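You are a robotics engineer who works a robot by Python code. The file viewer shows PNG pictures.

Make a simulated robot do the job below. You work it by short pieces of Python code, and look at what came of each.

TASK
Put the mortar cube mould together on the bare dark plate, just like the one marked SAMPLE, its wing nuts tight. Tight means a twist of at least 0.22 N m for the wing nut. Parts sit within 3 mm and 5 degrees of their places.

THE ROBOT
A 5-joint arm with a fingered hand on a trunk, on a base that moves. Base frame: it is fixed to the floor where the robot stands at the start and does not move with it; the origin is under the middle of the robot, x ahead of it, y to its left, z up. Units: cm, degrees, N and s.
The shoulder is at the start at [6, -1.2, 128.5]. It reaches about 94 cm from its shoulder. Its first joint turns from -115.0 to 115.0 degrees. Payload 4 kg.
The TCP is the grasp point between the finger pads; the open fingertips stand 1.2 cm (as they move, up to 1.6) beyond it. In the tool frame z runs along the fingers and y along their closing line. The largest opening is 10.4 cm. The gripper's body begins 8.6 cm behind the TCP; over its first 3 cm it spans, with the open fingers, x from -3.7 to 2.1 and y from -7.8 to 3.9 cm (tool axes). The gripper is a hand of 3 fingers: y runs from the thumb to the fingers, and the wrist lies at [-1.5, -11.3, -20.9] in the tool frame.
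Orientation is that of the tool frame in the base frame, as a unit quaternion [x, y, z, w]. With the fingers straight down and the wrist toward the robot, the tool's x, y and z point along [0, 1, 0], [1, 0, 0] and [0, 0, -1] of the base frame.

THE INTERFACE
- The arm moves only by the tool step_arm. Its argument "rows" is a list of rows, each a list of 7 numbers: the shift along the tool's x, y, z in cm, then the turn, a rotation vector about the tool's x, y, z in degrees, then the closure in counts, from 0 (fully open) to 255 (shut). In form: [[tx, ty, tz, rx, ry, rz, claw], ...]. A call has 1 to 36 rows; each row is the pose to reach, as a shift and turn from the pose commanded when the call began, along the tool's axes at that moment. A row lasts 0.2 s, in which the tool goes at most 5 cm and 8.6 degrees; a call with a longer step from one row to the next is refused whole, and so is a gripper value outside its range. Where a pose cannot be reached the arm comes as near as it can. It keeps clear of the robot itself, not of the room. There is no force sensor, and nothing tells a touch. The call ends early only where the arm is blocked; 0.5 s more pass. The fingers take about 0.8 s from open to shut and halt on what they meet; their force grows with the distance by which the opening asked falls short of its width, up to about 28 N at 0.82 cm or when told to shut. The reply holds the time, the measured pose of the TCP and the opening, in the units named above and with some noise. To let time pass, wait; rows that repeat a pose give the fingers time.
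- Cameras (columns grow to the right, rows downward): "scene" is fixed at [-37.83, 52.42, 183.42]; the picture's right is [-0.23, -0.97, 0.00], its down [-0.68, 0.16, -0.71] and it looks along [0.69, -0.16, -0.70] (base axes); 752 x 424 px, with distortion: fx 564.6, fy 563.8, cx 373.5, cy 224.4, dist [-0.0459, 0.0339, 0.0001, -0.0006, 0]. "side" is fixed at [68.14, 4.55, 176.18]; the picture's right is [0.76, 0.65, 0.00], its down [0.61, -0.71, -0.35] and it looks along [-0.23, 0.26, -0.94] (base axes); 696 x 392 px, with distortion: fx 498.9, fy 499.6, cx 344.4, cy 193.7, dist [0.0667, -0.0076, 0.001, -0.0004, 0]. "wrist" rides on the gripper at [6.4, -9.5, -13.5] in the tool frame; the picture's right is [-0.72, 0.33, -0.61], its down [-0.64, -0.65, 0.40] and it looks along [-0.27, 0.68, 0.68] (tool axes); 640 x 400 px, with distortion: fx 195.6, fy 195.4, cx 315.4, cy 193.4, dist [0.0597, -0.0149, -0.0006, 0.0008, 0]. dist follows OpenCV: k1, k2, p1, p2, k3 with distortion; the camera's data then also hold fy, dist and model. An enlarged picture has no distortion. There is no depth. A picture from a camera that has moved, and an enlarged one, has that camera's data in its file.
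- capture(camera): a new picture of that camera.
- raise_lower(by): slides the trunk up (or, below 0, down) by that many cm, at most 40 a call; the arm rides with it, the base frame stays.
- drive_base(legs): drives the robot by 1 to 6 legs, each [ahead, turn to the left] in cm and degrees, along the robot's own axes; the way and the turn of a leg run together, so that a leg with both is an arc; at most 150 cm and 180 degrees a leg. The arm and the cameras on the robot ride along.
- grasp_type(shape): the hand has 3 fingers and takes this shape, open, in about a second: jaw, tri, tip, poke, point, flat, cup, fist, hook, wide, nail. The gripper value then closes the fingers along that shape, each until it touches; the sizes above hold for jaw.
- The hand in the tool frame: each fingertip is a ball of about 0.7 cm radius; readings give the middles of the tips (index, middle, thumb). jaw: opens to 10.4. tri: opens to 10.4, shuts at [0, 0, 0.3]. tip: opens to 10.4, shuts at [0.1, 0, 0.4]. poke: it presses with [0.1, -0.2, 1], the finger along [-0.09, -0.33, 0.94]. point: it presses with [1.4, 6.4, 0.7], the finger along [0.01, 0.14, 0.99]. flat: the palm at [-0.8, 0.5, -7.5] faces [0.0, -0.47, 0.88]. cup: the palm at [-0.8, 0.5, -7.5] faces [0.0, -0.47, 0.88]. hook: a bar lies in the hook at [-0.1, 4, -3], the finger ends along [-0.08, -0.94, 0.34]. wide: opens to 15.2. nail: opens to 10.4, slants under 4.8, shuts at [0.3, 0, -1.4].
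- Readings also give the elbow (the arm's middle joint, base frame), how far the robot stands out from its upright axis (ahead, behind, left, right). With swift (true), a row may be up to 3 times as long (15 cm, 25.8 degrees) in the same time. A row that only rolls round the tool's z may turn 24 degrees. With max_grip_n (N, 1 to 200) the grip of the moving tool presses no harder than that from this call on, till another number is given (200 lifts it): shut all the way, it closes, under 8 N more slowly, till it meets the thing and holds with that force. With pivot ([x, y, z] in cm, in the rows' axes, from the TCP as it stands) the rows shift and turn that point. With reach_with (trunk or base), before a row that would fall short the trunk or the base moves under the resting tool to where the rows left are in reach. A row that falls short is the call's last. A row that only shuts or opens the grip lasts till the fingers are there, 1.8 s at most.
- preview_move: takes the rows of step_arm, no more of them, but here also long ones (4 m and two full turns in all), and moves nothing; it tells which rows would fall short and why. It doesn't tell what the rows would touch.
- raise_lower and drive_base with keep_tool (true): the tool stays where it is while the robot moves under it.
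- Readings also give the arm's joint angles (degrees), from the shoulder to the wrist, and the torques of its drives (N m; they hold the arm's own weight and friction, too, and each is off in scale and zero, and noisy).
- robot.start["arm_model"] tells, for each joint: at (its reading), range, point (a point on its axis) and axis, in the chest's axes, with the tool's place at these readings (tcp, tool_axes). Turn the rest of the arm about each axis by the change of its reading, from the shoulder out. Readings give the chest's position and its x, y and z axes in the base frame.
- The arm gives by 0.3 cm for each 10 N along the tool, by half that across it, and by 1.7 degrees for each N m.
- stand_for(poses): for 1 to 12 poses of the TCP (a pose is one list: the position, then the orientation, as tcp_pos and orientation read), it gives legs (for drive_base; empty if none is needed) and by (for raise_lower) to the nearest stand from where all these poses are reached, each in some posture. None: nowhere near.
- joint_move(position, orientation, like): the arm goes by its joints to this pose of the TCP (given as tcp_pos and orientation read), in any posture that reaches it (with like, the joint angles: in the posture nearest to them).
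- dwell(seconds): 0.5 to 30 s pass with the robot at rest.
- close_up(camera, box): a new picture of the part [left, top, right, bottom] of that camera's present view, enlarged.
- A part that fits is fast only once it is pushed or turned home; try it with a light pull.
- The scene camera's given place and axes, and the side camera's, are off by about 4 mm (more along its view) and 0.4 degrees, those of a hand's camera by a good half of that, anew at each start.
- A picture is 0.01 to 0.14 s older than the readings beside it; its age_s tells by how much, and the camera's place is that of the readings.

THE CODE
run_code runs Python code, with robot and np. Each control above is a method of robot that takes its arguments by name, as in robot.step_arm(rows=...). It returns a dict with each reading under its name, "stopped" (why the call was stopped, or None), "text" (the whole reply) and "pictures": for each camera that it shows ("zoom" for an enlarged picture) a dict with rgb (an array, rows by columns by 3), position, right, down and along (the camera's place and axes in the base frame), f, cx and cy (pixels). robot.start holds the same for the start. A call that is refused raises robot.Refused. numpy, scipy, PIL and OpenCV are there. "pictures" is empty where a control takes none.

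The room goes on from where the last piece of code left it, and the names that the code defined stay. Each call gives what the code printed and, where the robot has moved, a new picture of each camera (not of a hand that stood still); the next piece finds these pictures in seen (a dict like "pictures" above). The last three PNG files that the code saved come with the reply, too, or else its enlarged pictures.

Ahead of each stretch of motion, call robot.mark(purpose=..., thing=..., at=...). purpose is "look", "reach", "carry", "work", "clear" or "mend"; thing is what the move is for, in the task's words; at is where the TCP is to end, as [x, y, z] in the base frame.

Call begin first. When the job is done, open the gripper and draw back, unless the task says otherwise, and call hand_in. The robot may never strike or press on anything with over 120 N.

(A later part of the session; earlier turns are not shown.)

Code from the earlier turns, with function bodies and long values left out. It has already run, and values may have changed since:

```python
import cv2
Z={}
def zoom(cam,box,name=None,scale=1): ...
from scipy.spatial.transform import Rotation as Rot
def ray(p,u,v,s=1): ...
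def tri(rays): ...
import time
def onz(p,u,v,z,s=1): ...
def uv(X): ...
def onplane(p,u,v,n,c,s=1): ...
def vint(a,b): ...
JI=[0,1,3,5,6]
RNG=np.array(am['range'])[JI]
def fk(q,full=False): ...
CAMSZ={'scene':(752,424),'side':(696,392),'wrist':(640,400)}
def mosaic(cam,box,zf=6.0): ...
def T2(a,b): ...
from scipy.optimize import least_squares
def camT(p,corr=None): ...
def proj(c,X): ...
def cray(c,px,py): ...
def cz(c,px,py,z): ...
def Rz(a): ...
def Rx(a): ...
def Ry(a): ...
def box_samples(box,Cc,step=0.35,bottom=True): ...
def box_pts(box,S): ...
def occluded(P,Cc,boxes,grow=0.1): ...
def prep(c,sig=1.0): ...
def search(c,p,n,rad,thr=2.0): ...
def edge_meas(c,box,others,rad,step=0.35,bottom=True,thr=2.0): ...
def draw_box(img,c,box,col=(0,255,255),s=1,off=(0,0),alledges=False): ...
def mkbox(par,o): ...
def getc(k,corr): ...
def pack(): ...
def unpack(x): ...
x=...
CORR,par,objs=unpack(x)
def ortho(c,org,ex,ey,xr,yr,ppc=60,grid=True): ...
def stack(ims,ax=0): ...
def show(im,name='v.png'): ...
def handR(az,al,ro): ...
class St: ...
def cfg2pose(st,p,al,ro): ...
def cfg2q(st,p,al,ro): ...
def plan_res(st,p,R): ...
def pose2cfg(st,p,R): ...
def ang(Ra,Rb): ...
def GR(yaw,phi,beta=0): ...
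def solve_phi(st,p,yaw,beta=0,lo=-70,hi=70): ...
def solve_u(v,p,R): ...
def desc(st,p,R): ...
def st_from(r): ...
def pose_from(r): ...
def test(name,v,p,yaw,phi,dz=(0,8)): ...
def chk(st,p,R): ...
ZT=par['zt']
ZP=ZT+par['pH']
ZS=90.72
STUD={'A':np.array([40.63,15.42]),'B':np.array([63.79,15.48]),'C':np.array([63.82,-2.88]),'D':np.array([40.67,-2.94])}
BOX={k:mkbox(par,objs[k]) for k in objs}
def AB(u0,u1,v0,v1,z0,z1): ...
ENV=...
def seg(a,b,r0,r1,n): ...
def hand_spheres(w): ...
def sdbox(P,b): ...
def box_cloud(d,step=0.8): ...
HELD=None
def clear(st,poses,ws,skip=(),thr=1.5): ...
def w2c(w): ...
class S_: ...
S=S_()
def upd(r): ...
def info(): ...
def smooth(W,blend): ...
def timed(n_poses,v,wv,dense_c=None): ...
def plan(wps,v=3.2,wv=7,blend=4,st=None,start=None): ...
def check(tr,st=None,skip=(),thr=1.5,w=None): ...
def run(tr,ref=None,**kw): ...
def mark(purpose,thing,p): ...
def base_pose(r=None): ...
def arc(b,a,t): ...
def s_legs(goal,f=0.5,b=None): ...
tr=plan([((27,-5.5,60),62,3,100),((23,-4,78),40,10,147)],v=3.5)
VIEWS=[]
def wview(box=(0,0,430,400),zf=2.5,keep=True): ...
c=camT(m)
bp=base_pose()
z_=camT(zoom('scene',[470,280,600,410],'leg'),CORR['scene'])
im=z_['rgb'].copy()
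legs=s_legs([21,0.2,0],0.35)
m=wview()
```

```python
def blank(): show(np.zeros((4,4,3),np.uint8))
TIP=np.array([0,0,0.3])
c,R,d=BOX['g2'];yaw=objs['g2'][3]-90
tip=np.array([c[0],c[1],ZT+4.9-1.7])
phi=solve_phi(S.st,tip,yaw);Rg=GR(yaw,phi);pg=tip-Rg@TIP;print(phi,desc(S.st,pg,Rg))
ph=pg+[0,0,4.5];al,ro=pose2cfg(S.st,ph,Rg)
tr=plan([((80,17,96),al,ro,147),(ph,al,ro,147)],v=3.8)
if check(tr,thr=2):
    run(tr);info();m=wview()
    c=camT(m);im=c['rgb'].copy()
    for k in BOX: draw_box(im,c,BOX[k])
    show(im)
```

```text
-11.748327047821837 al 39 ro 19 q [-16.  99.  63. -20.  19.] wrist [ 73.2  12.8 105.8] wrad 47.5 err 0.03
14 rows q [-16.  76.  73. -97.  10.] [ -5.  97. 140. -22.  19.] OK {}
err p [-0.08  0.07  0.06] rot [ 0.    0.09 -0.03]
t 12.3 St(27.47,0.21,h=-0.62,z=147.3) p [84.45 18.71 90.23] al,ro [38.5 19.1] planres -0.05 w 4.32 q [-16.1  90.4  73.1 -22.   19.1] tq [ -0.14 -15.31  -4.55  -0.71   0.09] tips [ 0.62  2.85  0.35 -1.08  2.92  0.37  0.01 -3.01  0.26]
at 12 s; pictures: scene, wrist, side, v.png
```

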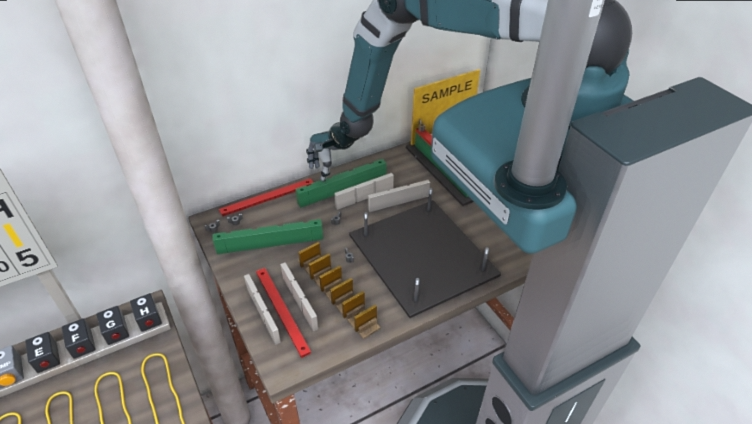

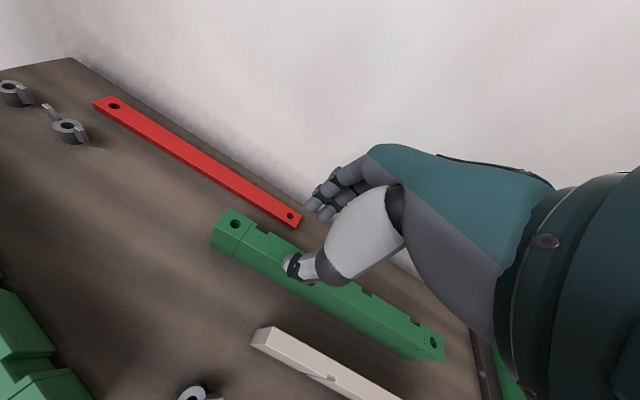

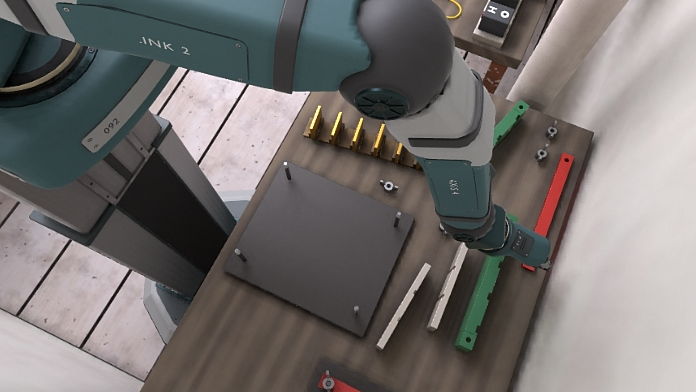

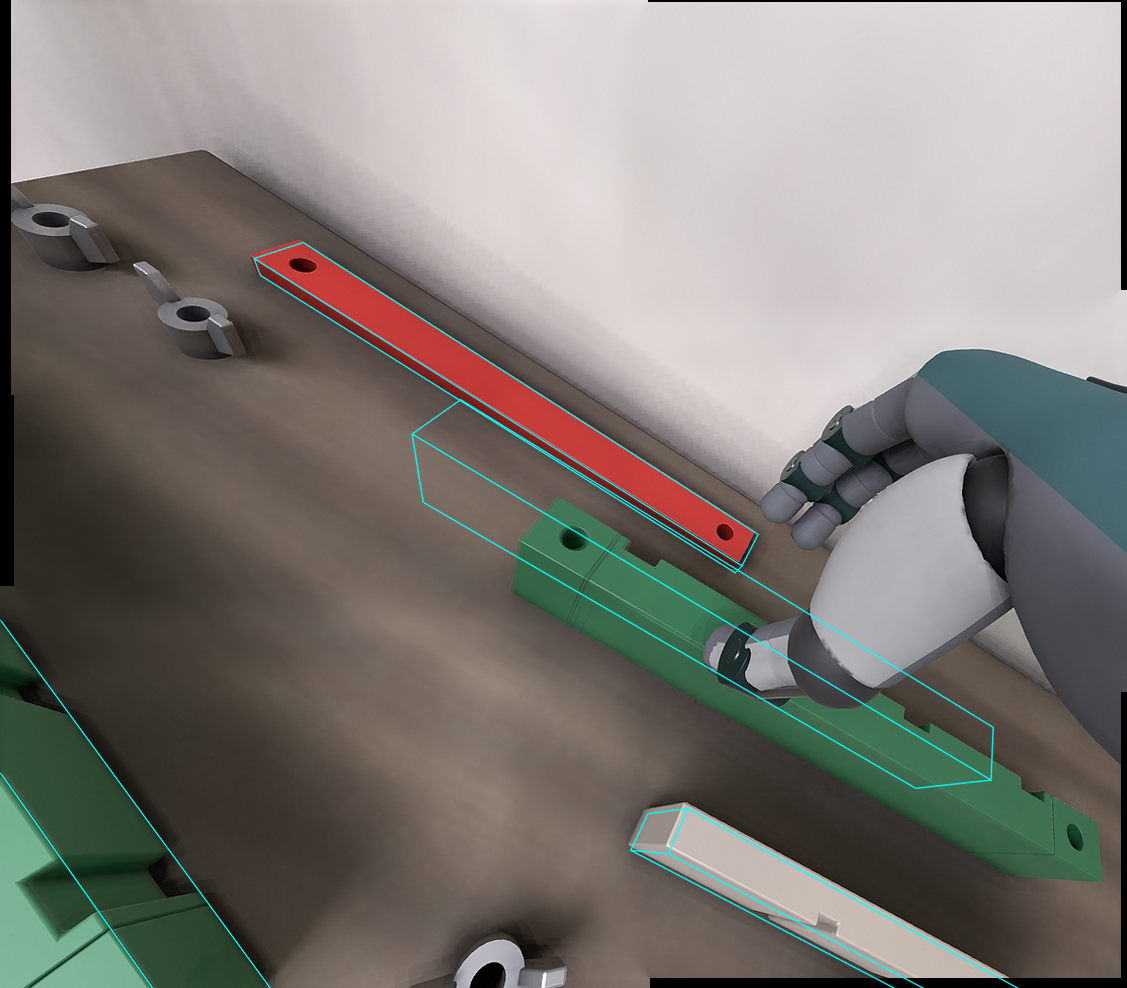

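```python
print(cz(c,573,538,ZT+4.9),cz(c,1075,837,ZT+4.9))
ms=mosaic('side',[430,190,560,365],4);mc=mosaic('scene',[285,110,400,215],6)
a=camT(ms,CORR['side']);b=camT(mc,CORR['scene'])
h1,h2=cz(c,573,538,ZT+4.9),cz(c,1075,837,ZT+4.9)
objs['g2']=['g',*((h1+h2)/2)[:2],np.degrees(np.arctan2(*(h1-h2)[[1,0]]))]
def occ_sph(P,Cc,Sp,grow=0.25):
    d=P-Cc;L=np.linalg.norm(d,axis=1);d=d/L[:,None];E=Sp[:,:3]-Cc
    t=d@E.T;perp2=(E**2).sum(1)[None]-t**2
    return ((perp2<(Sp[:,3]+grow)**2)&(t>0)&(t<L[:,None]+Sp[:,3])).any(1)
def hand_world(r,cam=False):
    p,R=pose_from(r);Sp=hand_spheres(r['grip_width'])
    if not cam: Sp=Sp[:-1]
    return np.c_[p+Sp[:,:3]@R.T,Sp[:,3]]
im=c['rgb'].copy();Sp=hand_world(S.r)
for s in Sp:
    dd=(s[:3]-c['C'])/np.linalg.norm(s[:3]-c['C']);e1=np.cross(dd,[0,0,1]);e1/=np.linalg.norm(e1);e2=np.cross(dd,e1)
    P=s[:3]+s[3]*(np.outer(np.cos(np.linspace(0,6.29,30)),e1)+np.outer(np.sin(np.linspace(0,6.29,30)),e2))
    P=P[(P-c['C'])@c['R'][2]>0.5]
    if len(P)>1: cv2.polylines(im,[proj(c,P).clip(-9999,9999).astype(np.int32)],False,(255,255,0),1)
show(im[300:850,650:],'v.png')
ims=[]
for cc in(a,b):
    im=cc['rgb'].copy()
    for k in objs: draw_box(im,cc,mkbox(par,objs[k]))
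    for t in S.r['fingertips']:
        P=S.p+S.R@np.array(t);cv2.circle(im,tuple(proj(cc,P).round().astype(int)),int(0.7*cc['f']/np.linalg.norm(P-cc['C'])),(255,255,0),1)
    ims.append(im)
show(stack(ims,1),'v2.png')
```

```text
[83.13 25.11 87.08] [83.3   1.12 87.08]
at 12 s; pictures: v.png, v2.png
```

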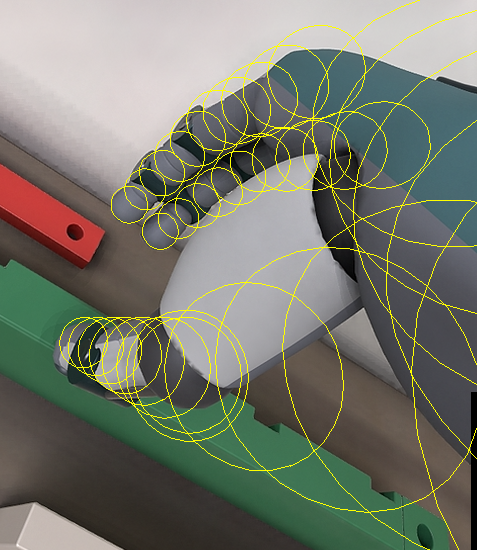

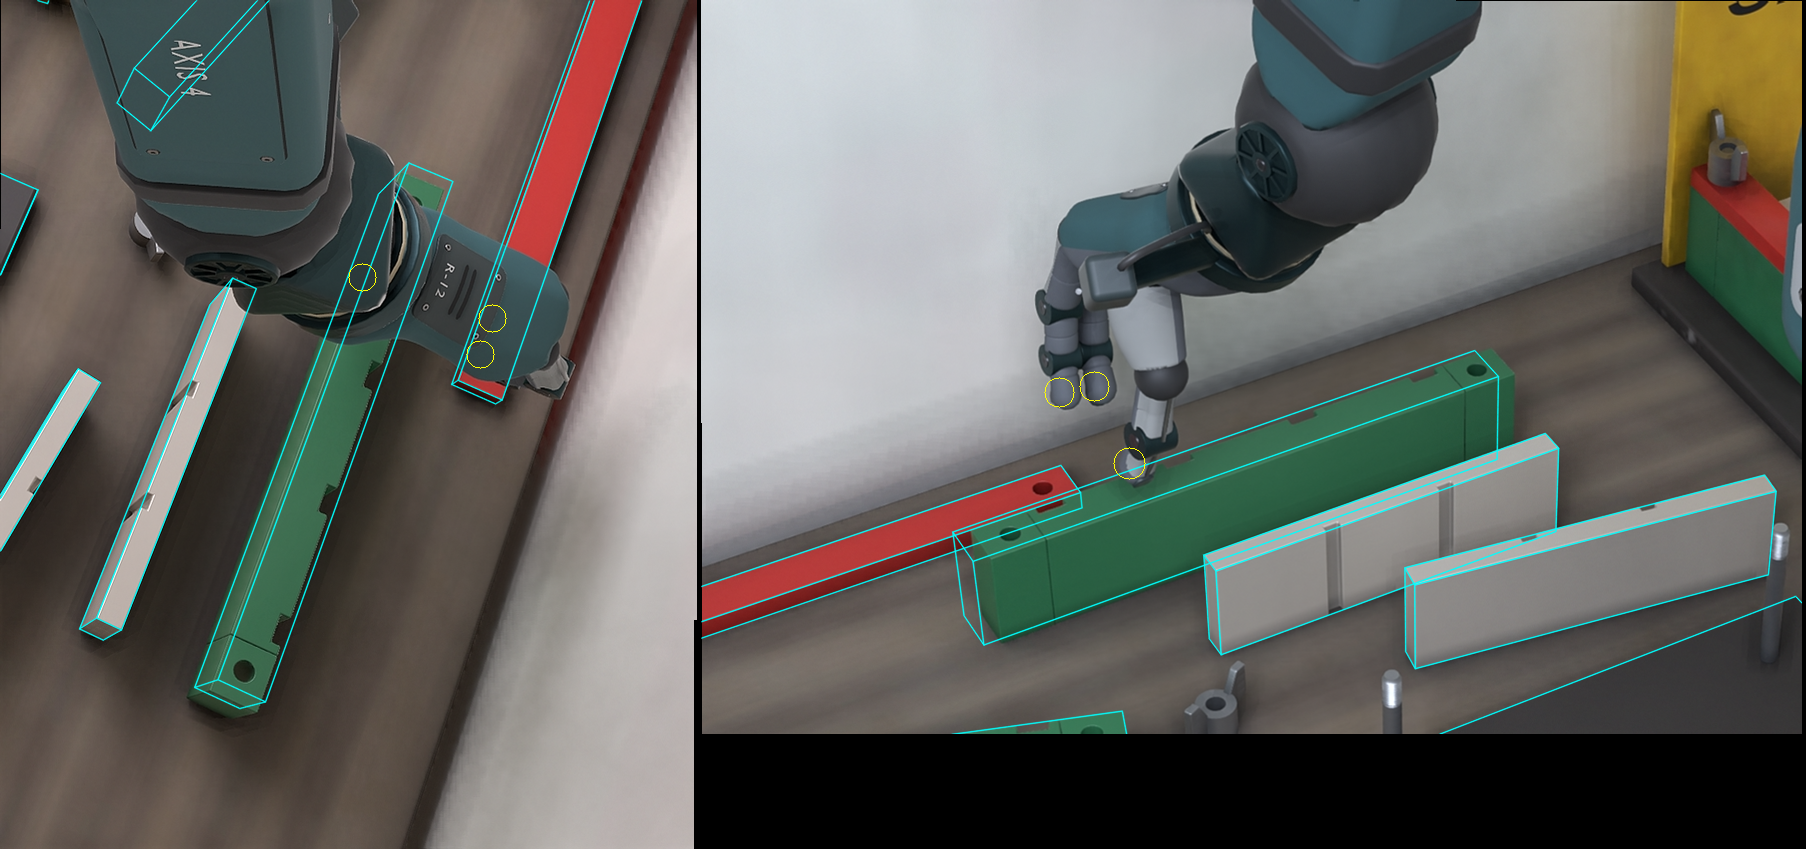

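```python
HP=np.array([(915,372),(945,345),(1000,347),(1127,385),(3000,385),(3000,3000),(1300,1300),(1127,775),(1045,675),(1008,618),(880,697),(850,717),(805,700),(783,640),(805,598),(825,537),(895,470)],float)
_m=VIEWS[2];HPN=((HP-[_m['cx'],_m['cy']])/_m['f']).astype(np.float32)
def wmask(c,P,r):
    Y=(P-c['C'])@c['R'].T;q=Y[:,:2]/Y[:,2:]
    m=np.array([cv2.pointPolygonTest(HPN,(float(a),float(b)),False)>=0 for a,b in q],bool) if len(q) else np.zeros(0,bool)
    p,R=pose_from(r);t=np.array(r['fingertips']);Sp=hand_spheres(r['grip_width'])[:29].copy()
    Sp[22:]+=[-.2,0,0,0]
    # fingers move with the camera: place them by the nominal camera
    Sp=np.c_[c['C']+((Sp[:,:3]-WC['p'])@WC['R'].T)@c['R'],Sp[:,3]]
    return m|occ_sph(P,c['C'],Sp,0.35)
# nominal hand-camera mount in the tool frame
Rs=[];ps=[]
for m in VIEWS+[dict(robot.start['pictures']['wrist'],r=robot.start)]:
    c=camT(m);p,R=pose_from(m['r']);Rs.append(c['R']@R);ps.append(R.T@(c['C']-p))
print(np.array(ps));WC={'p':np.mean(ps,0),'R':Rot.from_matrix(np.array(Rs)).mean().as_matrix()};print([ang(WC['R'],r_) for r_ in Rs])
def valid_img(c,q):
    H,W=c['rgb'].shape[:2];x=q[:,0].round().astype(int);y=q[:,1].round().astype(int);ok=np.ones(len(q),bool)
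    for dx,dy in((0,0),(8,8),(-8,8),(8,-8),(-8,-8)):
        ok&=c['rgb'][(y+dy).clip(0,H-1),(x+dx).clip(0,W-1)].sum(1)>0
    return ok
def stud_pts(Cc,xy,zs,Sx):
    # Sx rows: kind(0 side,1 top rim), a, z
    d=np.array([xy[0]-Cc[0],xy[1]-Cc[1]]);D=np.linalg.norm(d);d/=D;n=np.array([-d[1],d[0]]);k=0.4/D
    side=np.c_[np.array(xy)+0.4*(Sx[:,1:2]*np.sqrt(1-k*k)*n-k*d),zs-Sx[:,2]]
    top=np.c_[np.array(xy)+0.3*np.c_[np.cos(Sx[:,1]),np.sin(Sx[:,1])],np.full(len(Sx),zs)]
    return np.where(Sx[:,:1]==0,side,top)
def stud_meas(c,xy,zs,boxes,rad,r=None,zmax=7.0):
    Sx=np.array([(0,s,z) for s in(-1,1) for z in np.arange(0.3,zmax,0.4)]+[(1,a,0) for a in np.arange(0,6.28,0.4)])
    P=stud_pts(c['C'],xy,zs,Sx);keep=~occluded(P,c['C'],boxes)&((P-c['C'])@c['R'][2]>1)
    if r is not None and keep.any(): keep&=~wmask(c,P,r)
    Sx=Sx[keep];P=P[keep]
    if len(P)==0: return Sx,np.zeros((0,2)),np.zeros((0,2))
    p=proj(c,P);tg=proj(c,stud_pts(c['C'],xy,zs,Sx+np.where(Sx[:,:1]==0,[0,0,.05],[0,.05,0])))-p;tg/=np.linalg.norm(tg,axis=1)[:,None]
    n=np.stack([-tg[:,1],tg[:,0]],1);m,ok,_=search(c,p,n,rad,2.0);ok&=valid_img(c,m);return Sx[ok],m[ok],n[ok]
def bmeas(c,box,others,rad,r=None,**kw):
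    Sx,m,n=edge_meas(c,box,others,rad,**kw)
    if len(Sx):
        k=valid_img(c,m)
        if r is not None: k&=~wmask(c,box_pts(box,Sx),r)
        Sx,m,n=Sx[k],m[k],n[k]
    return Sx,m,n
def addcorr(c,corr):
    d=dict(c);d['C']=c['C']+c['R'].T@corr[:3];d['R']=Rot.from_rotvec(np.radians(corr[3:])).as_matrix()@c['R'];return d
objs0={k:list(v) for k,v in unpack(x)[2].items()}
objs0['g2n']=['g',83.15,12.45,90.3]
OLD=[k for k in objs0 if k!='g2n'];NEW=[k for k in objs0 if k!='g2']
BAV=[dict(cam='side',c=prep(camT(Z['M_side']),1.2),objs=OLD,studs='ABCD'),dict(cam='scene',c=prep(camT(Z['M_scene']),1.2),objs=OLD,studs='ABCD'),
     dict(cam='scene',c=prep(camT(mc),1.2),objs=NEW,use=['g2n'],studs='')]
for i,m in enumerate(VIEWS): BAV.append(dict(cam='wrist',c=prep(camT(m),1.0),objs=OLD if i<2 else NEW,r=m['r'],studs='ABCD'))
CORR['wrist']=np.zeros(6);par['zs']=ZS
def BA(rads,verbose=True):
    global par,objs0,ZT,ZP,ZS
    pk=list(par);ok_=list(objs0);wv=[v for v in BAV if v['cam']=='wrist']
    x=np.r_[CORR['side'],CORR['scene'],CORR['wrist'],[par[k] for k in pk],np.ravel([objs0[k][1:] for k in ok_]),np.ravel([STUD[k] for k in 'ABCD']),np.ravel([v.get('nz',np.zeros(6)) for v in wv])]
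    n1=18+len(pk);n2=n1+3*len(ok_)
    def unp(x):
        cr={'side':x[:6],'scene':x[6:12],'wrist':x[12:18]};p=dict(zip(pk,x[18:n1]));o={k:[objs0[k][0],*x[n1+3*i:n1+3*i+3]] for i,k in enumerate(ok_)}
        sd={k:x[n2+2*i:n2+2*i+2] for i,k in enumerate('ABCD')};nz=x[n2+8:].reshape(-1,6);cs=[];j=0
        for v in BAV:
            if v['cam']=='wrist': cs.append(addcorr(v['c'],cr['wrist']+nz[j]));j+=1
            else: cs.append(addcorr(v['c'],cr[v['cam']]))
        return cr,p,o,sd,nz,cs
    for rad in rads:
        cr,p,o,sd,nz,cs=unp(x);bx={k:mkbox(p,o[k]) for k in o};meas=[]
        for i,v in enumerate(BAV):
            rr=rad if v['cam']=='wrist' else min(rad,4);ex=v.get('extra',[])
            for k in v.get('use',v['objs']):
                Sx,m,n=bmeas(cs[i],bx[k],[bx[j] for j in v['objs'] if j!=k]+ex,rr,v.get('r'),bottom=(k[0]!='d'))
                if k[0]=='d' and len(Sx): kk=Sx[:,2]>-0.1;Sx,m,n=Sx[kk],m[kk],n[kk]
                if len(Sx): meas.append((i,k,Sx,m,n))
            for k in v['studs']:
                Sx,m,n=stud_meas(cs[i],sd[k],p['zs'],[bx[j] for j in v['objs']]+ex,min(rr,5),v.get('r'))
                if len(Sx): meas.append((i,k,Sx,m,n))
        def res(x):
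            cr,p,o,sd,nz,cs=unp(x);bx={k:mkbox(p,o[k]) for k in o};r=[]
            for i,k,Sx,m,n in meas:
                P=stud_pts(cs[i]['C'],sd[k],p['zs'],Sx) if k in sd else box_pts(bx[k],Sx)
                e=((proj(cs[i],P)-m)*n).sum(1)/0.5
                r.append(e/(1+(e/1.5)**2)**0.35*0.5)
            r+=[x[:12]/np.array([.3,.3,.45,.3,.3,.3]*2),x[12:18]/np.array([.2,.2,.2,.2,.2,.2]),[(p['dH']-p['H'])*50],(nz/np.array([.06]*3+[.06]*3)).ravel()]
            return np.concatenate(r)
        sol=least_squares(res,x,method='lm',max_nfev=len(x)*8);x=sol.x
        if verbose: print(rad,len(sol.fun),np.median(np.abs(sol.fun)).round(2))
    cr,p,o,sd,nz,cs=unp(x);CORR.update(cr);par=p;objs0=o;STUD.update(sd)
    for v,z in zip(wv,nz): v['nz']=z
    ZT=par['zt'];ZP=ZT+par['pH'];ZS=par['zs']
    print(CORR);print({k:round(float(v),3) for k,v in par.items()});print(STUD);print(nz)
    cov=np.linalg.pinv(sol.jac.T@sol.jac);print('sd',np.sqrt(np.diag(cov))[12:19])
    return cs
t0=time.time();cs=BA((12,7,4,3));print(time.time()-t0)
for k in objs0: print(k,np.array(objs0[k][1:]))
ims=[]
for v,c in list(zip(BAV,cs))[4:]:
    im=c['rgb'].copy()
    for k in v['objs']: draw_box(im,c,mkbox(par,objs0[k]))
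    ims.append(im)
show(stack(ims,1))
```

```text
[[  6.54  -9.4  -13.43]
 [  6.42  -9.39 -13.42]
 [  6.3   -9.47 -13.46]
 [  6.53  -9.48 -13.37]]
[np.float64(0.13040947745400963), np.float64(0.1469296623789375), np.float64(0.12420743769931937), np.float64(0.0660135351551546)]
12 4807 0.26
7 4989 0.23
4 5015 0.23
3 4649 0.2
{'side': array([ 0.12, -0.06, -0.39,  0.02,  0.01, -0.11]), 'scene': array([-0.31,  0.13,  0.35,  0.03,  0.02, -0.01]), 'wrist': array([ 0.1 ,  0.07,  0.07,  0.  , -0.23, -0.23])}
{'zt': 82.168, 'H': 4.893, 'gL': 25.938, 'gW': 2.189, 'gH': 4.882, 'wL': 16.926, 'wT': 1.175, 'dL': 5.432, 'dT': 0.585, 'dH': 4.893, 'dz': 0.605, 'rL': 25.969, 'rW': 2.192, 'rH': 0.915, 'pL': 28.906, 'pW': 24.942, 'pH': 1.009, 'zs': 90.752}
{'A': array([40.8 , 15.59]), 'B': array([63.97, 15.61]), 'C': array([63.99, -2.76]), 'D': array([40.81, -2.79])}
[[ 0.03  0.01  0.01 -0.04  0.04  0.01]
 [ 0.01  0.05 -0.02  0.08 -0.05 -0.03]
 [-0.03 -0.05  0.01 -0.03 -0.01  0.01]]
sd [0.14 0.15 0.16 0.05 0.05 0.06 0.17]
108.8646240234375
g1 [73.7  37.16 72.42]
g2 [84.74 18.8  90.33]
r1 [53.17 42.44  0.01]
r2 [89.72 31.55 89.77]
m1 [53.45 38.06 -0.01]
m2 [54.17 46.46  0.24]
e1 [71.27  1.87 82.38]
e2 [77.27  8.88 90.04]
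plate [52.44  6.39  0.06]
d0 [40.63 28.22 97.45]
d1 [45.1  28.79 97.4 ]
d2 [49.56 29.35 97.39]
d3 [54.02 29.92 97.16]
d4 [58.47 30.49 97.57]
d5 [62.93 31.06 97.35]
g2n [83.22 12.51 90.7 ]
at 12 s; pictures: none, as the robot has not moved
```

```python
objs={k:list(v) for k,v in objs0.items() if k not in('g2','g2n')};objs['g2']=list(objs0['g2n'])
BOX={k:mkbox(par,objs[k]) for k in objs}
for k,s in STUD.items(): ENV['stud'+k]=AB(s[0]-.4,s[0]+.4,s[1]-.4,s[1]+.4,ZP,ZS)
c,R,d=BOX['g2'];yaw=objs['g2'][3]-90
tip=np.array([c[0],c[1],ZT+4.89-1.7])
phi=solve_phi(S.st,tip,yaw);Rg=GR(yaw,phi);pg=tip-Rg@TIP+0.1*Rg[:,0];print(phi,desc(S.st,pg,Rg))
al,ro=pose2cfg(S.st,pg,Rg)
tr=plan([(pg+[0,0,4.0],al,ro,147),(pg,al,ro,147)],v=1.8,blend=1.5)
if check(tr,thr=1.0):
    mark('reach','green side wall',pg)
    run(tr);info()
    r=robot.step_arm(rows=[[0,0,0,0,0,0,255]],max_grip_n=200);upd(r);S.c=255;info()
    m=wview((130,130,480,400),2.5,keep=False)
    c=camT(m,CORR['wrist']);im=c['rgb'].copy()
    for k in BOX: draw_box(im,c,BOX[k])
    show(im)
```

```text
-7.2669126778053625 al 38 ro 12 q [-11.  96.  70. -24.  12.] wrist [ 71.9   8.3 106.2] wrad 45.2 err 0.04
8 rows q [-16.  89.  70. -25.  12.] [-11.  96.  78. -22.  19.] OK {'e2': (0.94, 7, 25)}
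err p [ 0.13  0.04 -0.15] rot [-0.02 -0.15  0.14]
t 14.3 St(27.46,0.20,h=-0.62,z=147.3) p [83.35 12.61 85.52] al,ro [37.7 11.9] planres 0.05 w 4.32 q [-10.9  96.5  69.8 -24.   11.9] tq [ -0.25 -14.87  -4.07  -0.75   0.14] tips [ 0.62  2.85  0.35 -1.08  2.92  0.37  0.01 -3.01  0.26]
t 16.0 St(27.46,0.20,h=-0.62,z=147.3) p [83.32 12.5  85.69] al,ro [37.8 11.7] planres 0.01 w 1.55 q [-10.9  96.5  69.7 -24.1  11.9] tq [ -0.14 -14.19  -4.05  -0.66   0.1 ] tips [ 0.52  0.92  0.32 -1.1   0.98  0.45 -0.08 -2.27  0.32]
at 16 s; pictures: scene, wrist, side, v.png
```

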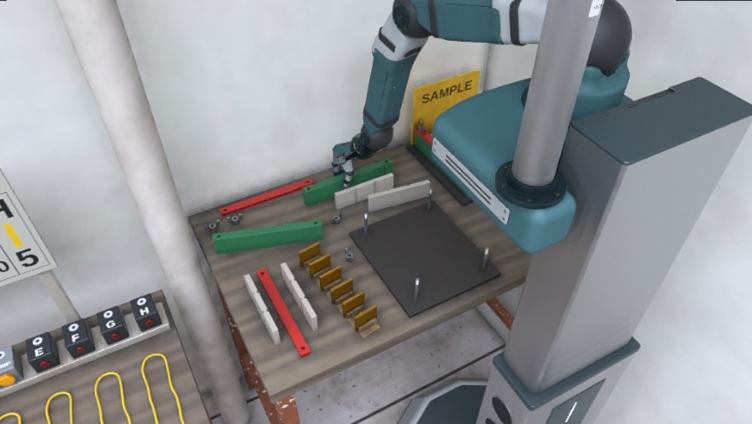

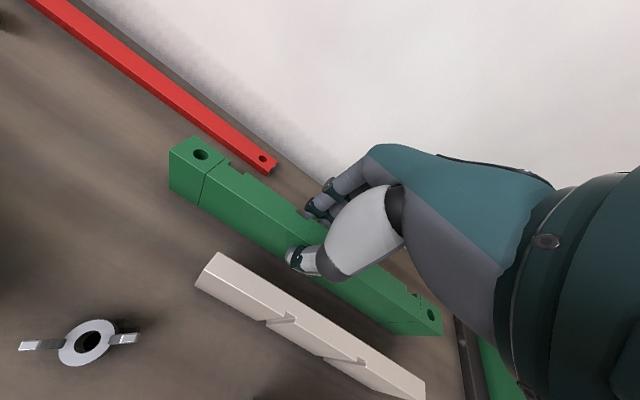

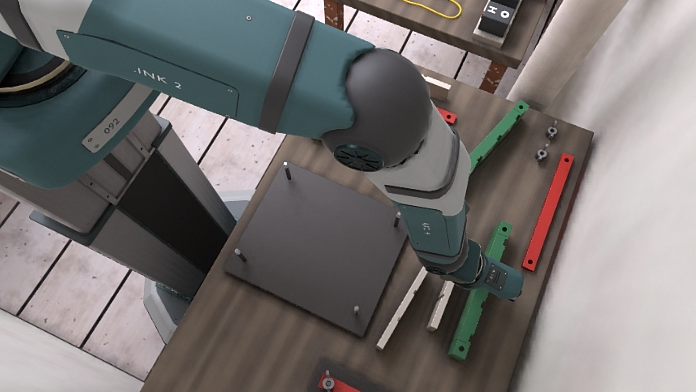

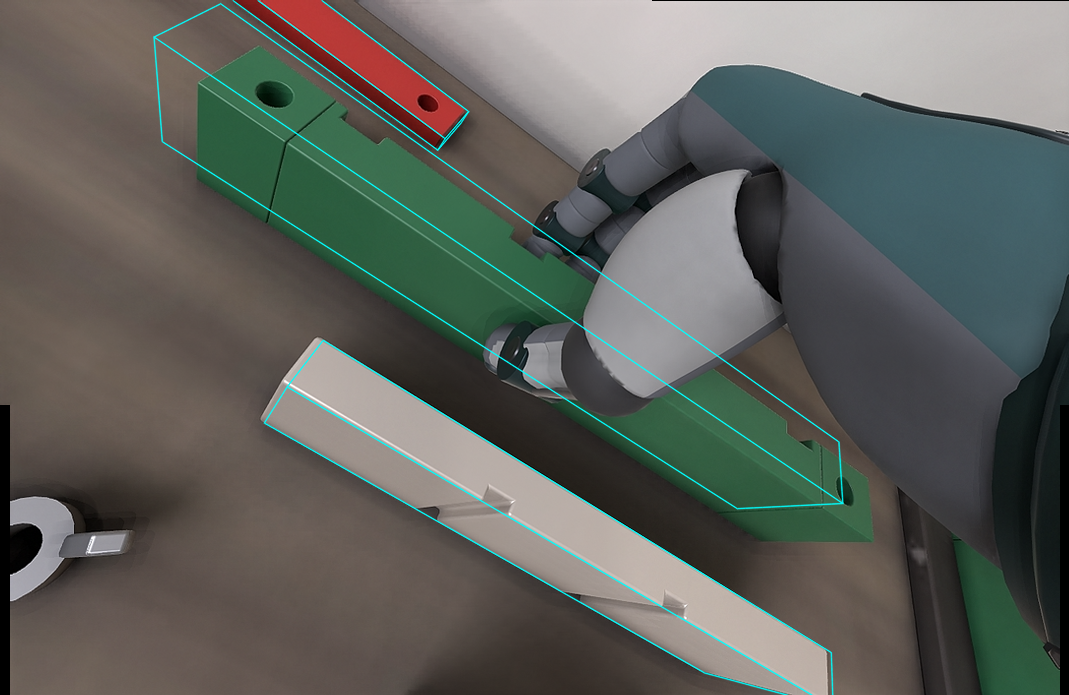

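```python
def fit_box(views,box,free=(0,1,5),rads=(14,8,4,3),others=(),prior=None,bottom=True,verbose=True,step=0.35,sel=None):
    """views: list of (cam, r or None). free: indices of [tx,ty,tz,rx,ry,rz] in table axes"""
    c0,R0_,d=box;free=list(free);x=np.zeros(len(free))
    def mk(x):
        v=np.zeros(6);v[free]=x;return c0+v[:3],Rot.from_rotvec(np.radians(v[3:])).as_matrix()@R0_,d
    for rad in rads:
        b=mk(x);meas=[]
        for c,r in views:
            Sx,m,n=bmeas(c,b,others,rad,r,bottom=bottom,step=step)
            if sel is not None and len(Sx): k=sel(Sx);Sx,m,n=Sx[k],m[k],n[k]
            if len(Sx): meas.append((c,Sx,m,n))
        def res(x):
            b=mk(x);return np.concatenate([((proj(c,box_pts(b,Sx))-m)*n).sum(1) for c,Sx,m,n in meas]+[x/np.array(prior if prior is not None else [3.]*len(x))])
        sol=least_squares(res,x,loss='cauchy',f_scale=max(0.6,rad/5));x=sol.x
    if verbose:
        cov=np.linalg.pinv(sol.jac.T@sol.jac);print(' fit',x.round(3),'sd',np.sqrt(np.diag(cov)).round(3),'n',[len(m_[1]) for m_ in meas],'med %.2f'%np.median(np.abs(sol.fun)),'inl %.2f'%np.mean(np.abs(sol.fun)<1.2))
    return mk(x)
def yawof(R): return np.degrees(np.arctan2(R[1,0],R[0,0]))
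h1,h2=cz(c,274,94,ZT+4.89),cz(c,845,492,ZT+4.89);print(h1,h2)
b=mkbox(par,['g',*((h1+h2)/2)[:2],np.degrees(np.arctan2(*(h1-h2)[[1,0]]))])
b=fit_box([(c,S.r)],b,others=[BOX['e2']]);print(b[0],yawof(b[1]),'in tool',S.R.T@(b[0]-S.p))
im=c['rgb'].copy();draw_box(im,c,b);show(im)
```

```text
[82.65 22.51 87.06] [82.73 -0.64 87.06]
 fit [ 0.03 -0.04  0.11] sd [0.01 0.01 0.05] n [77] med 0.20 inl 0.99
[82.72 10.9  84.61] 90.31226702041994 in tool [-1.71 -0.63  0.87]
at 16 s; pictures: v.png
```

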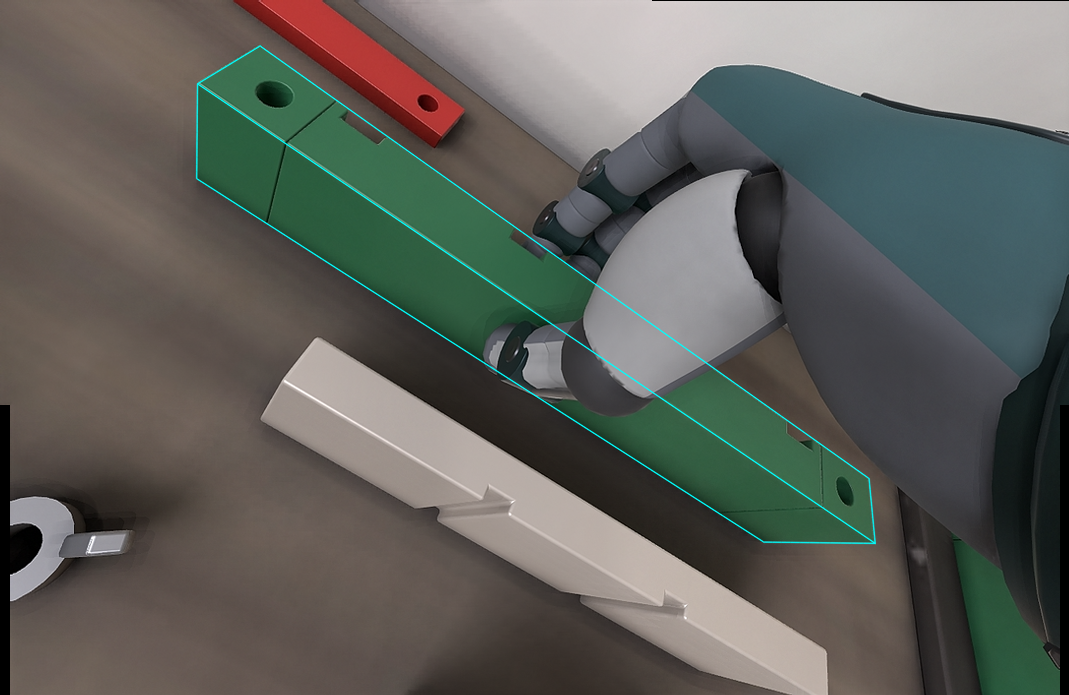

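```python
BOX['g2']=b;objs['g2']=['g',b[0][0],b[0][1],yawof(b[1])]
def grip(c,n=None,rep=1):
    kw={} if n is None else dict(max_grip_n=n)
    r=robot.step_arm(rows=[[0,0,0,0,0,0,float(round(c))]]*rep,**kw);upd(r);S.c=c;return r
c,R,d=BOX['g2'];yaw=objs['g2'][3]-90
tip=np.array([c[0],c[1],ZT+4.89-1.7])
phi=solve_phi(S.st,tip,yaw);Rg=GR(yaw,phi);pg=tip-Rg@TIP+0.1*Rg[:,0];print(phi,desc(S.st,pg,Rg))
al,ro=pose2cfg(S.st,pg,Rg)
mark('mend','green side wall',pg)
grip(w2c(3.9))
run(plan([(pg,al,ro,None)],v=1.0))
grip(255);info();tq0=np.array(S.r['joint torques'])[JI]
def held_from(name,b): return (name,S.R.T@(b[0]-S.p),S.R.T@b[1],b[2])
def held_box(): return (S.p+S.R@HELD[1],S.R@HELD[2],HELD[3])
def wcam(box=(130,100,480,400),zf=2.5):
    m=mosaic('wrist',list(box),zf);return camT(m,CORR['wrist'])
c=wcam();b=fit_box([(c,S.r)],b,others=[BOX['e2']]);print(b[0],yawof(b[1]),'in tool',S.R.T@(b[0]-S.p))
HELD=held_from('g2',b);BOX.pop('g2')
if abs(HELD[1][0])<0.6:
    mark('carry','green side wall',(52.4,6.4,88))
    run(plan([(S.p+[0,0,7.5],al,ro,None)],v=1.6));info()
    c=wcam();b=fit_box([(c,S.r)],held_box(),free=range(6));H0=HELD;HELD=held_from('g2',b)
    print('in tool',HELD[1],'slip',np.degrees(Rot.from_matrix(HELD[2]@H0[2].T).as_rotvec()))
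im=c['rgb'].copy();draw_box(im,c,b);show(im)
```

```text
-6.449793651256849 al 37 ro 11 q [ -9.  96.  72. -25.  11.] wrist [ 71.4   7.1 106.3] wrad 44.5 err 0.04
err p [ 0.16  0.01 -0.1 ] rot [ 0.08  0.08 -0.2 ]
t 20.1 St(27.49,0.20,h=-0.62,z=147.3) p [82.91 10.96 85.54] al,ro [37.4 10.9] planres -0.03 w 1.9 q [ -9.5  96.1  71.5 -25.1  10.9] tq [ -0.29 -13.95  -3.99  -0.66   0.08] tips [ 0.49  1.53  0.26 -1.14  1.49  0.37  0.   -1.62  0.18]
 fit [-0.04  0.06  0.07] sd [0.01 0.01 0.04] n [87] med 0.10 inl 1.00
[82.68 10.96 84.61] 90.38495322564813 in tool [-0.11 -0.22  0.93]
err p [-0.23  0.11  0.08] rot [ 0.17  0.14 -0.09]
t 21.8 St(27.52,0.21,h=-0.62,z=147.3) p [82.67 11.07 93.12] al,ro [37.4 11. ] planres 0.04 w 1.52 q [ -9.5  82.7  86.4 -26.5  10.9] tq [ -0.37 -17.11  -5.9   -1.42   0.23] tips [ 0.49  1.53  0.26 -1.2   1.49  0.47  0.09 -1.59  0.28]
 fit [ 0.23 -0.1  -0.07  0.18  1.83 -3.07] sd [0.04 0.12 0.06 0.73 0.44 0.57] n [38] med 0.41 inl 0.91
in tool [-0.22  0.01  0.98] slip [1.46 0.19 3.26]
at 22 s; pictures: scene, wrist, side, v.png
```

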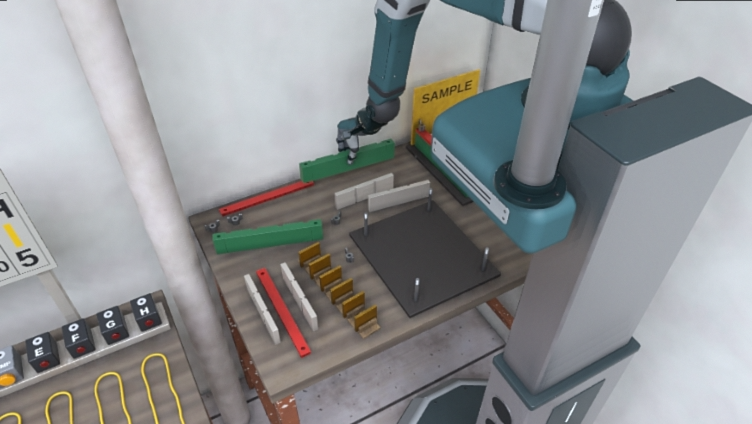

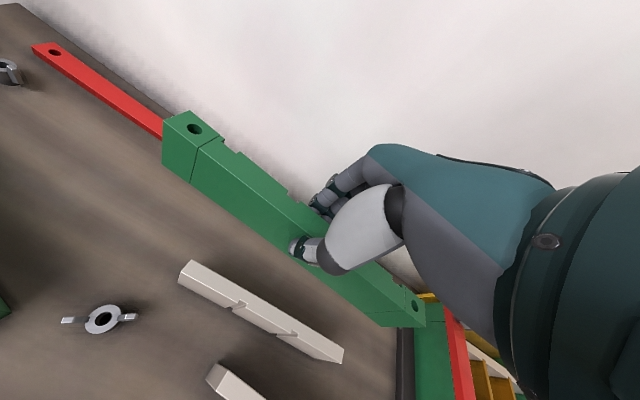

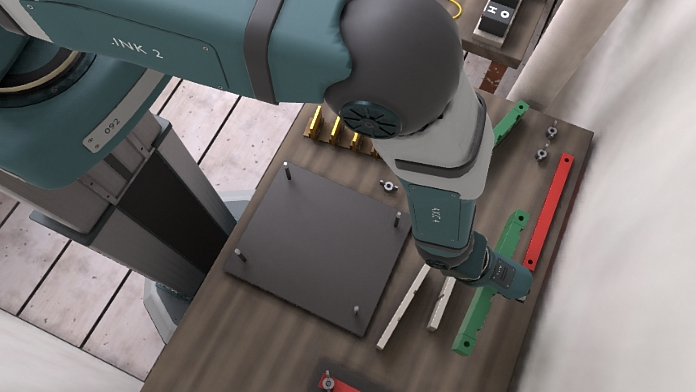

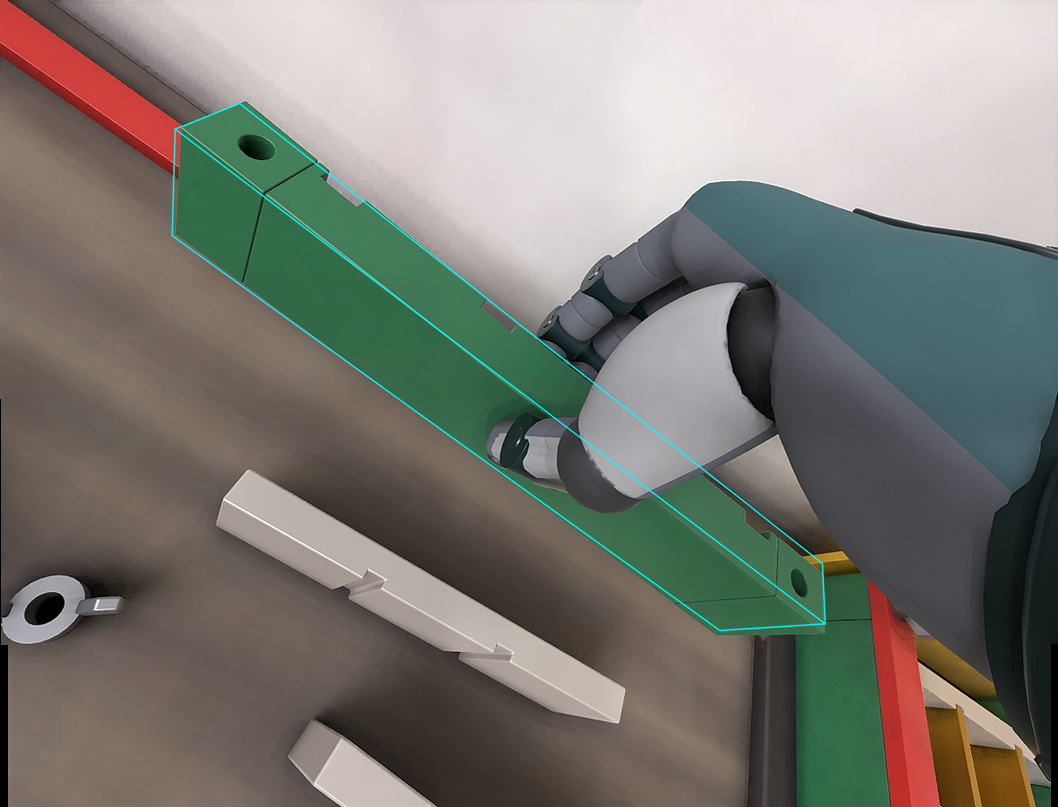

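```python
def make_model(kind,step=0.25):
    E=[]  # point, tangent, n1, n2
    def sg(a,b,n1,n2,st=step):
        a,b=np.array(a,float),np.array(b,float);L=np.linalg.norm(b-a);n=max(2,int(L/st)) if L>0.5 else 1;mg=min(0.15,L*0.3)/L
        for t in (np.linspace(mg,1-mg,n) if n>1 else[.5]): E.append((*(a+(b-a)*t),*((b-a)/L),*n1,*n2))
    L,W,H={'g':(25.95,2.19,4.89),'r':(25.96,2.19,0.91),'wm':(16.93,1.18,4.89),'we':(16.93,1.18,4.89),'d':(5.44,0.585,4.89),'p':(28.91,24.94,1.0)}[kind]
    gr={'g':{-1:[(-9.3,1.35,.45),(-3.1,1.35,.45),(3.1,1.35,.45),(9.3,1.35,.45)]},'we':{-1:[(-2.8,.76,.32),(2.8,.76,.32)]},'wm':{s:[(-2.8,.76,.32),(2.8,.76,.32)] for s in(-1,1)}}.get(kind,{})
    l,w,h=L/2,W/2,H/2;ls=step*(1.6 if L>10 else 0.8)
    for sy in(-1,1):
        xs=[-l]+[x for g in gr.get(sy,[]) for x in(g[0]-g[1]/2,g[0]+g[1]/2)]+[l]
        for sz in(-1,1):
            for a,b in zip(xs[::2],xs[1::2]): sg((a,sy*w,sz*h),(b,sy*w,sz*h),(0,sy,0),(0,0,sz),ls)
        for g,gw,gd in gr.get(sy,[]):
            sg((g-gw/2,sy*(w-gd),h),(g+gw/2,sy*(w-gd),h),(0,0,1),(0,0,1))
            for s in(-1,1):
                sg((g+s*gw/2,sy*(w-gd),h),(g+s*gw/2,sy*w,h),(0,0,1),(0,0,1))
                sg((g+s*gw/2,sy*w,-h),(g+s*gw/2,sy*w,h),(0,sy,0),(0,sy,0),step*2)
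        for sx in(-1,1): sg((sx*l,sy*w,-h),(sx*l,sy*w,h),(sx,0,0),(0,sy,0))
    for sx in(-1,1):
        for sz in(-1,1): sg((sx*l,-w,sz*h),(sx*l,w,sz*h),(sx,0,0),(0,0,sz),step*(0.6 if W<3 else 3))
        if kind in'gr':
            for a in np.arange(0,6.28,0.35): E.append((sx*11.58+.475*np.cos(a),.475*np.sin(a),h,-np.sin(a),np.cos(a),0,0,0,1,0,0,1))
    return np.array(E),(L,W,H)
MOD={k:make_model(k) for k in('g','r','wm','we','d','p')}
KIND={'g1':'g','g2':'g','r1':'r','r2':'r','m1':'wm','m2':'wm','e1':'we','e2':'we','plate':'p',**{'d%d'%i:'d' for i in range(6)}}
def mmeas(c,E,b,others,rad,r=None,thr=1.5):
    P=b[0]+E[:,:3]@b[1].T;dv=c['C']-P;dv/=np.linalg.norm(dv,axis=1)[:,None]
    f1=((E[:,6:9]@b[1].T)*dv).sum(1);f2=((E[:,9:12]@b[1].T)*dv).sum(1)
    k=((f1>0.05)|(f2>0.05))&((P-c['C'])@c['R'][2]>1)
    k[k]&=~occluded(P[k],c['C'],others,0.03)
    if k.any():
        if r is not None and c.get('wrist',True): k[k]&=~wmask(c,P[k],r)
    E=E[k];P=P[k]
    if len(E)==0: return E,np.zeros((0,2)),np.zeros((0,2))
    p=proj(c,P);tg=proj(c,P+0.05*E[:,3:6]@b[1].T)-p;tg/=np.linalg.norm(tg,axis=1)[:,None]
    n=np.stack([-tg[:,1],tg[:,0]],1);m,ok,_=search(c,p,n,rad,thr);ok&=valid_img(c,m)
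    return E[ok],m[ok],n[ok]
def fit(views,name,box,free=range(6),rads=(12,8,5,3,2.5),others=(),prior=None,verbose=True,sel=None):
    E0,d=MOD[KIND[name]];c0,R0_=box[:2];free=list(free);x=np.zeros(len(free))
    if sel is not None: E0=E0[sel(E0)]
    def mk(x):
        v=np.zeros(6);v[free]=x;return c0+v[:3],Rot.from_rotvec(np.radians(v[3:])).as_matrix()@R0_,d
    pr=np.array(prior if prior is not None else [1,1,1,4,4,4.])[free]
    for rad in rads:
        b=mk(x);meas=[(c,*mmeas(c,E0,b,others,rad,r)) for c,r in views];meas=[m for m in meas if len(m[1])]
        def res(x):
            b=mk(x);return np.concatenate([((proj(c,b[0]+E[:,:3]@b[1].T)-m)*n).sum(1) for c,E,m,n in meas]+[x/pr])
        sol=least_squares(res,x,loss='cauchy',f_scale=max(0.5,rad/4));x=sol.x
    fit.inl=int((np.abs(sol.fun)<1.0).sum())
    if verbose:
        cov=np.linalg.pinv(sol.jac.T@sol.jac);print(' fit',name,x.round(2),'sd',np.sqrt(np.diag(cov)).round(2),'n',[len(m_[1]) for m_ in meas],'med %.2f'%np.median(np.abs(sol.fun)),'inl',fit.inl)
    return mk(x)
def draw_mod(im,c,name,b,col=(0,255,255),others=()):
    E=MOD[KIND[name]][0];P=b[0]+E[:,:3]@b[1].T;dv=c['C']-P
    k=((((E[:,6:9]@b[1].T)*dv).sum(1)>0)|(((E[:,9:12]@b[1].T)*dv).sum(1)>0))&((P-c['C'])@c['R'][2]>1)
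    if len(others): k&=~occluded(P,c['C'],others,0.0)
    for q in proj(c,P[k]).clip(-9999,9999): cv2.circle(im,tuple(np.round(q*16).astype(int)),14,col,-1,cv2.LINE_AA,4)
def fcam(cam,P,zf=None,mg=12):
    c=camT(robot.start['pictures'][cam],CORR[cam]);q=proj(c,np.array(P));W,H=CAMSZ[cam]
    l,t=np.maximum(q.min(0)-mg,0);r_,b=np.minimum(q.max(0)+mg,[W,H])
    zf=zf or 6.0
    c=camT(mosaic(cam,[l,t,r_,b],zf),CORR[cam]);c['wrist']=False;return prep(c,1.2)
def corners(b): return b[0]+(np.array([[i,j,k] for i in(-.5,.5) for j in(-.5,.5) for k in(-.5,.5)])*b[2])@b[1].T
def eul(R): return Rot.from_matrix(R).as_euler('ZYX',degrees=True)
bw=fit([(c,S.r)],'g2',b,rads=(14,14,10,8,5,3,2.5));print(bw[0],eul(bw[1]))
a=fcam('side',corners(b),4.5);e=fcam('scene',corners(b),5)
bf=fit([(a,None),(e,None)],'g2',bw,rads=(8,5,3,2.5));print(bf[0],eul(bf[1]))
ims=[]
for cc,bb in((c,bw),(a,bf),(e,bf)):
    im=cc['rgb'].copy();draw_mod(im,cc,'g2',bb);ims.append(im)
show(stack([ims[0][80:660,150:850],stack(ims[1:])],1))
```

```text
fit g2 [-0.12 -0.19  0.06  1.07 -1.16 -0.36] sd [0.01 0.02 0.01 0.12 0.11 0.08] n [216] med 0.20 inl 213
[82.55 10.78 92.19] [87.05 -1.35  0.79]
 fit g2 [ 0.01  0.02 -0.23  0.12 -0.07  0.13] sd [0.   0.01 0.01 0.05 0.08 0.02] n [230, 247] med 0.17 inl 453
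[82.57 10.79 91.95] [87.18 -1.48  0.72]
at 22 s; pictures: v.png
```

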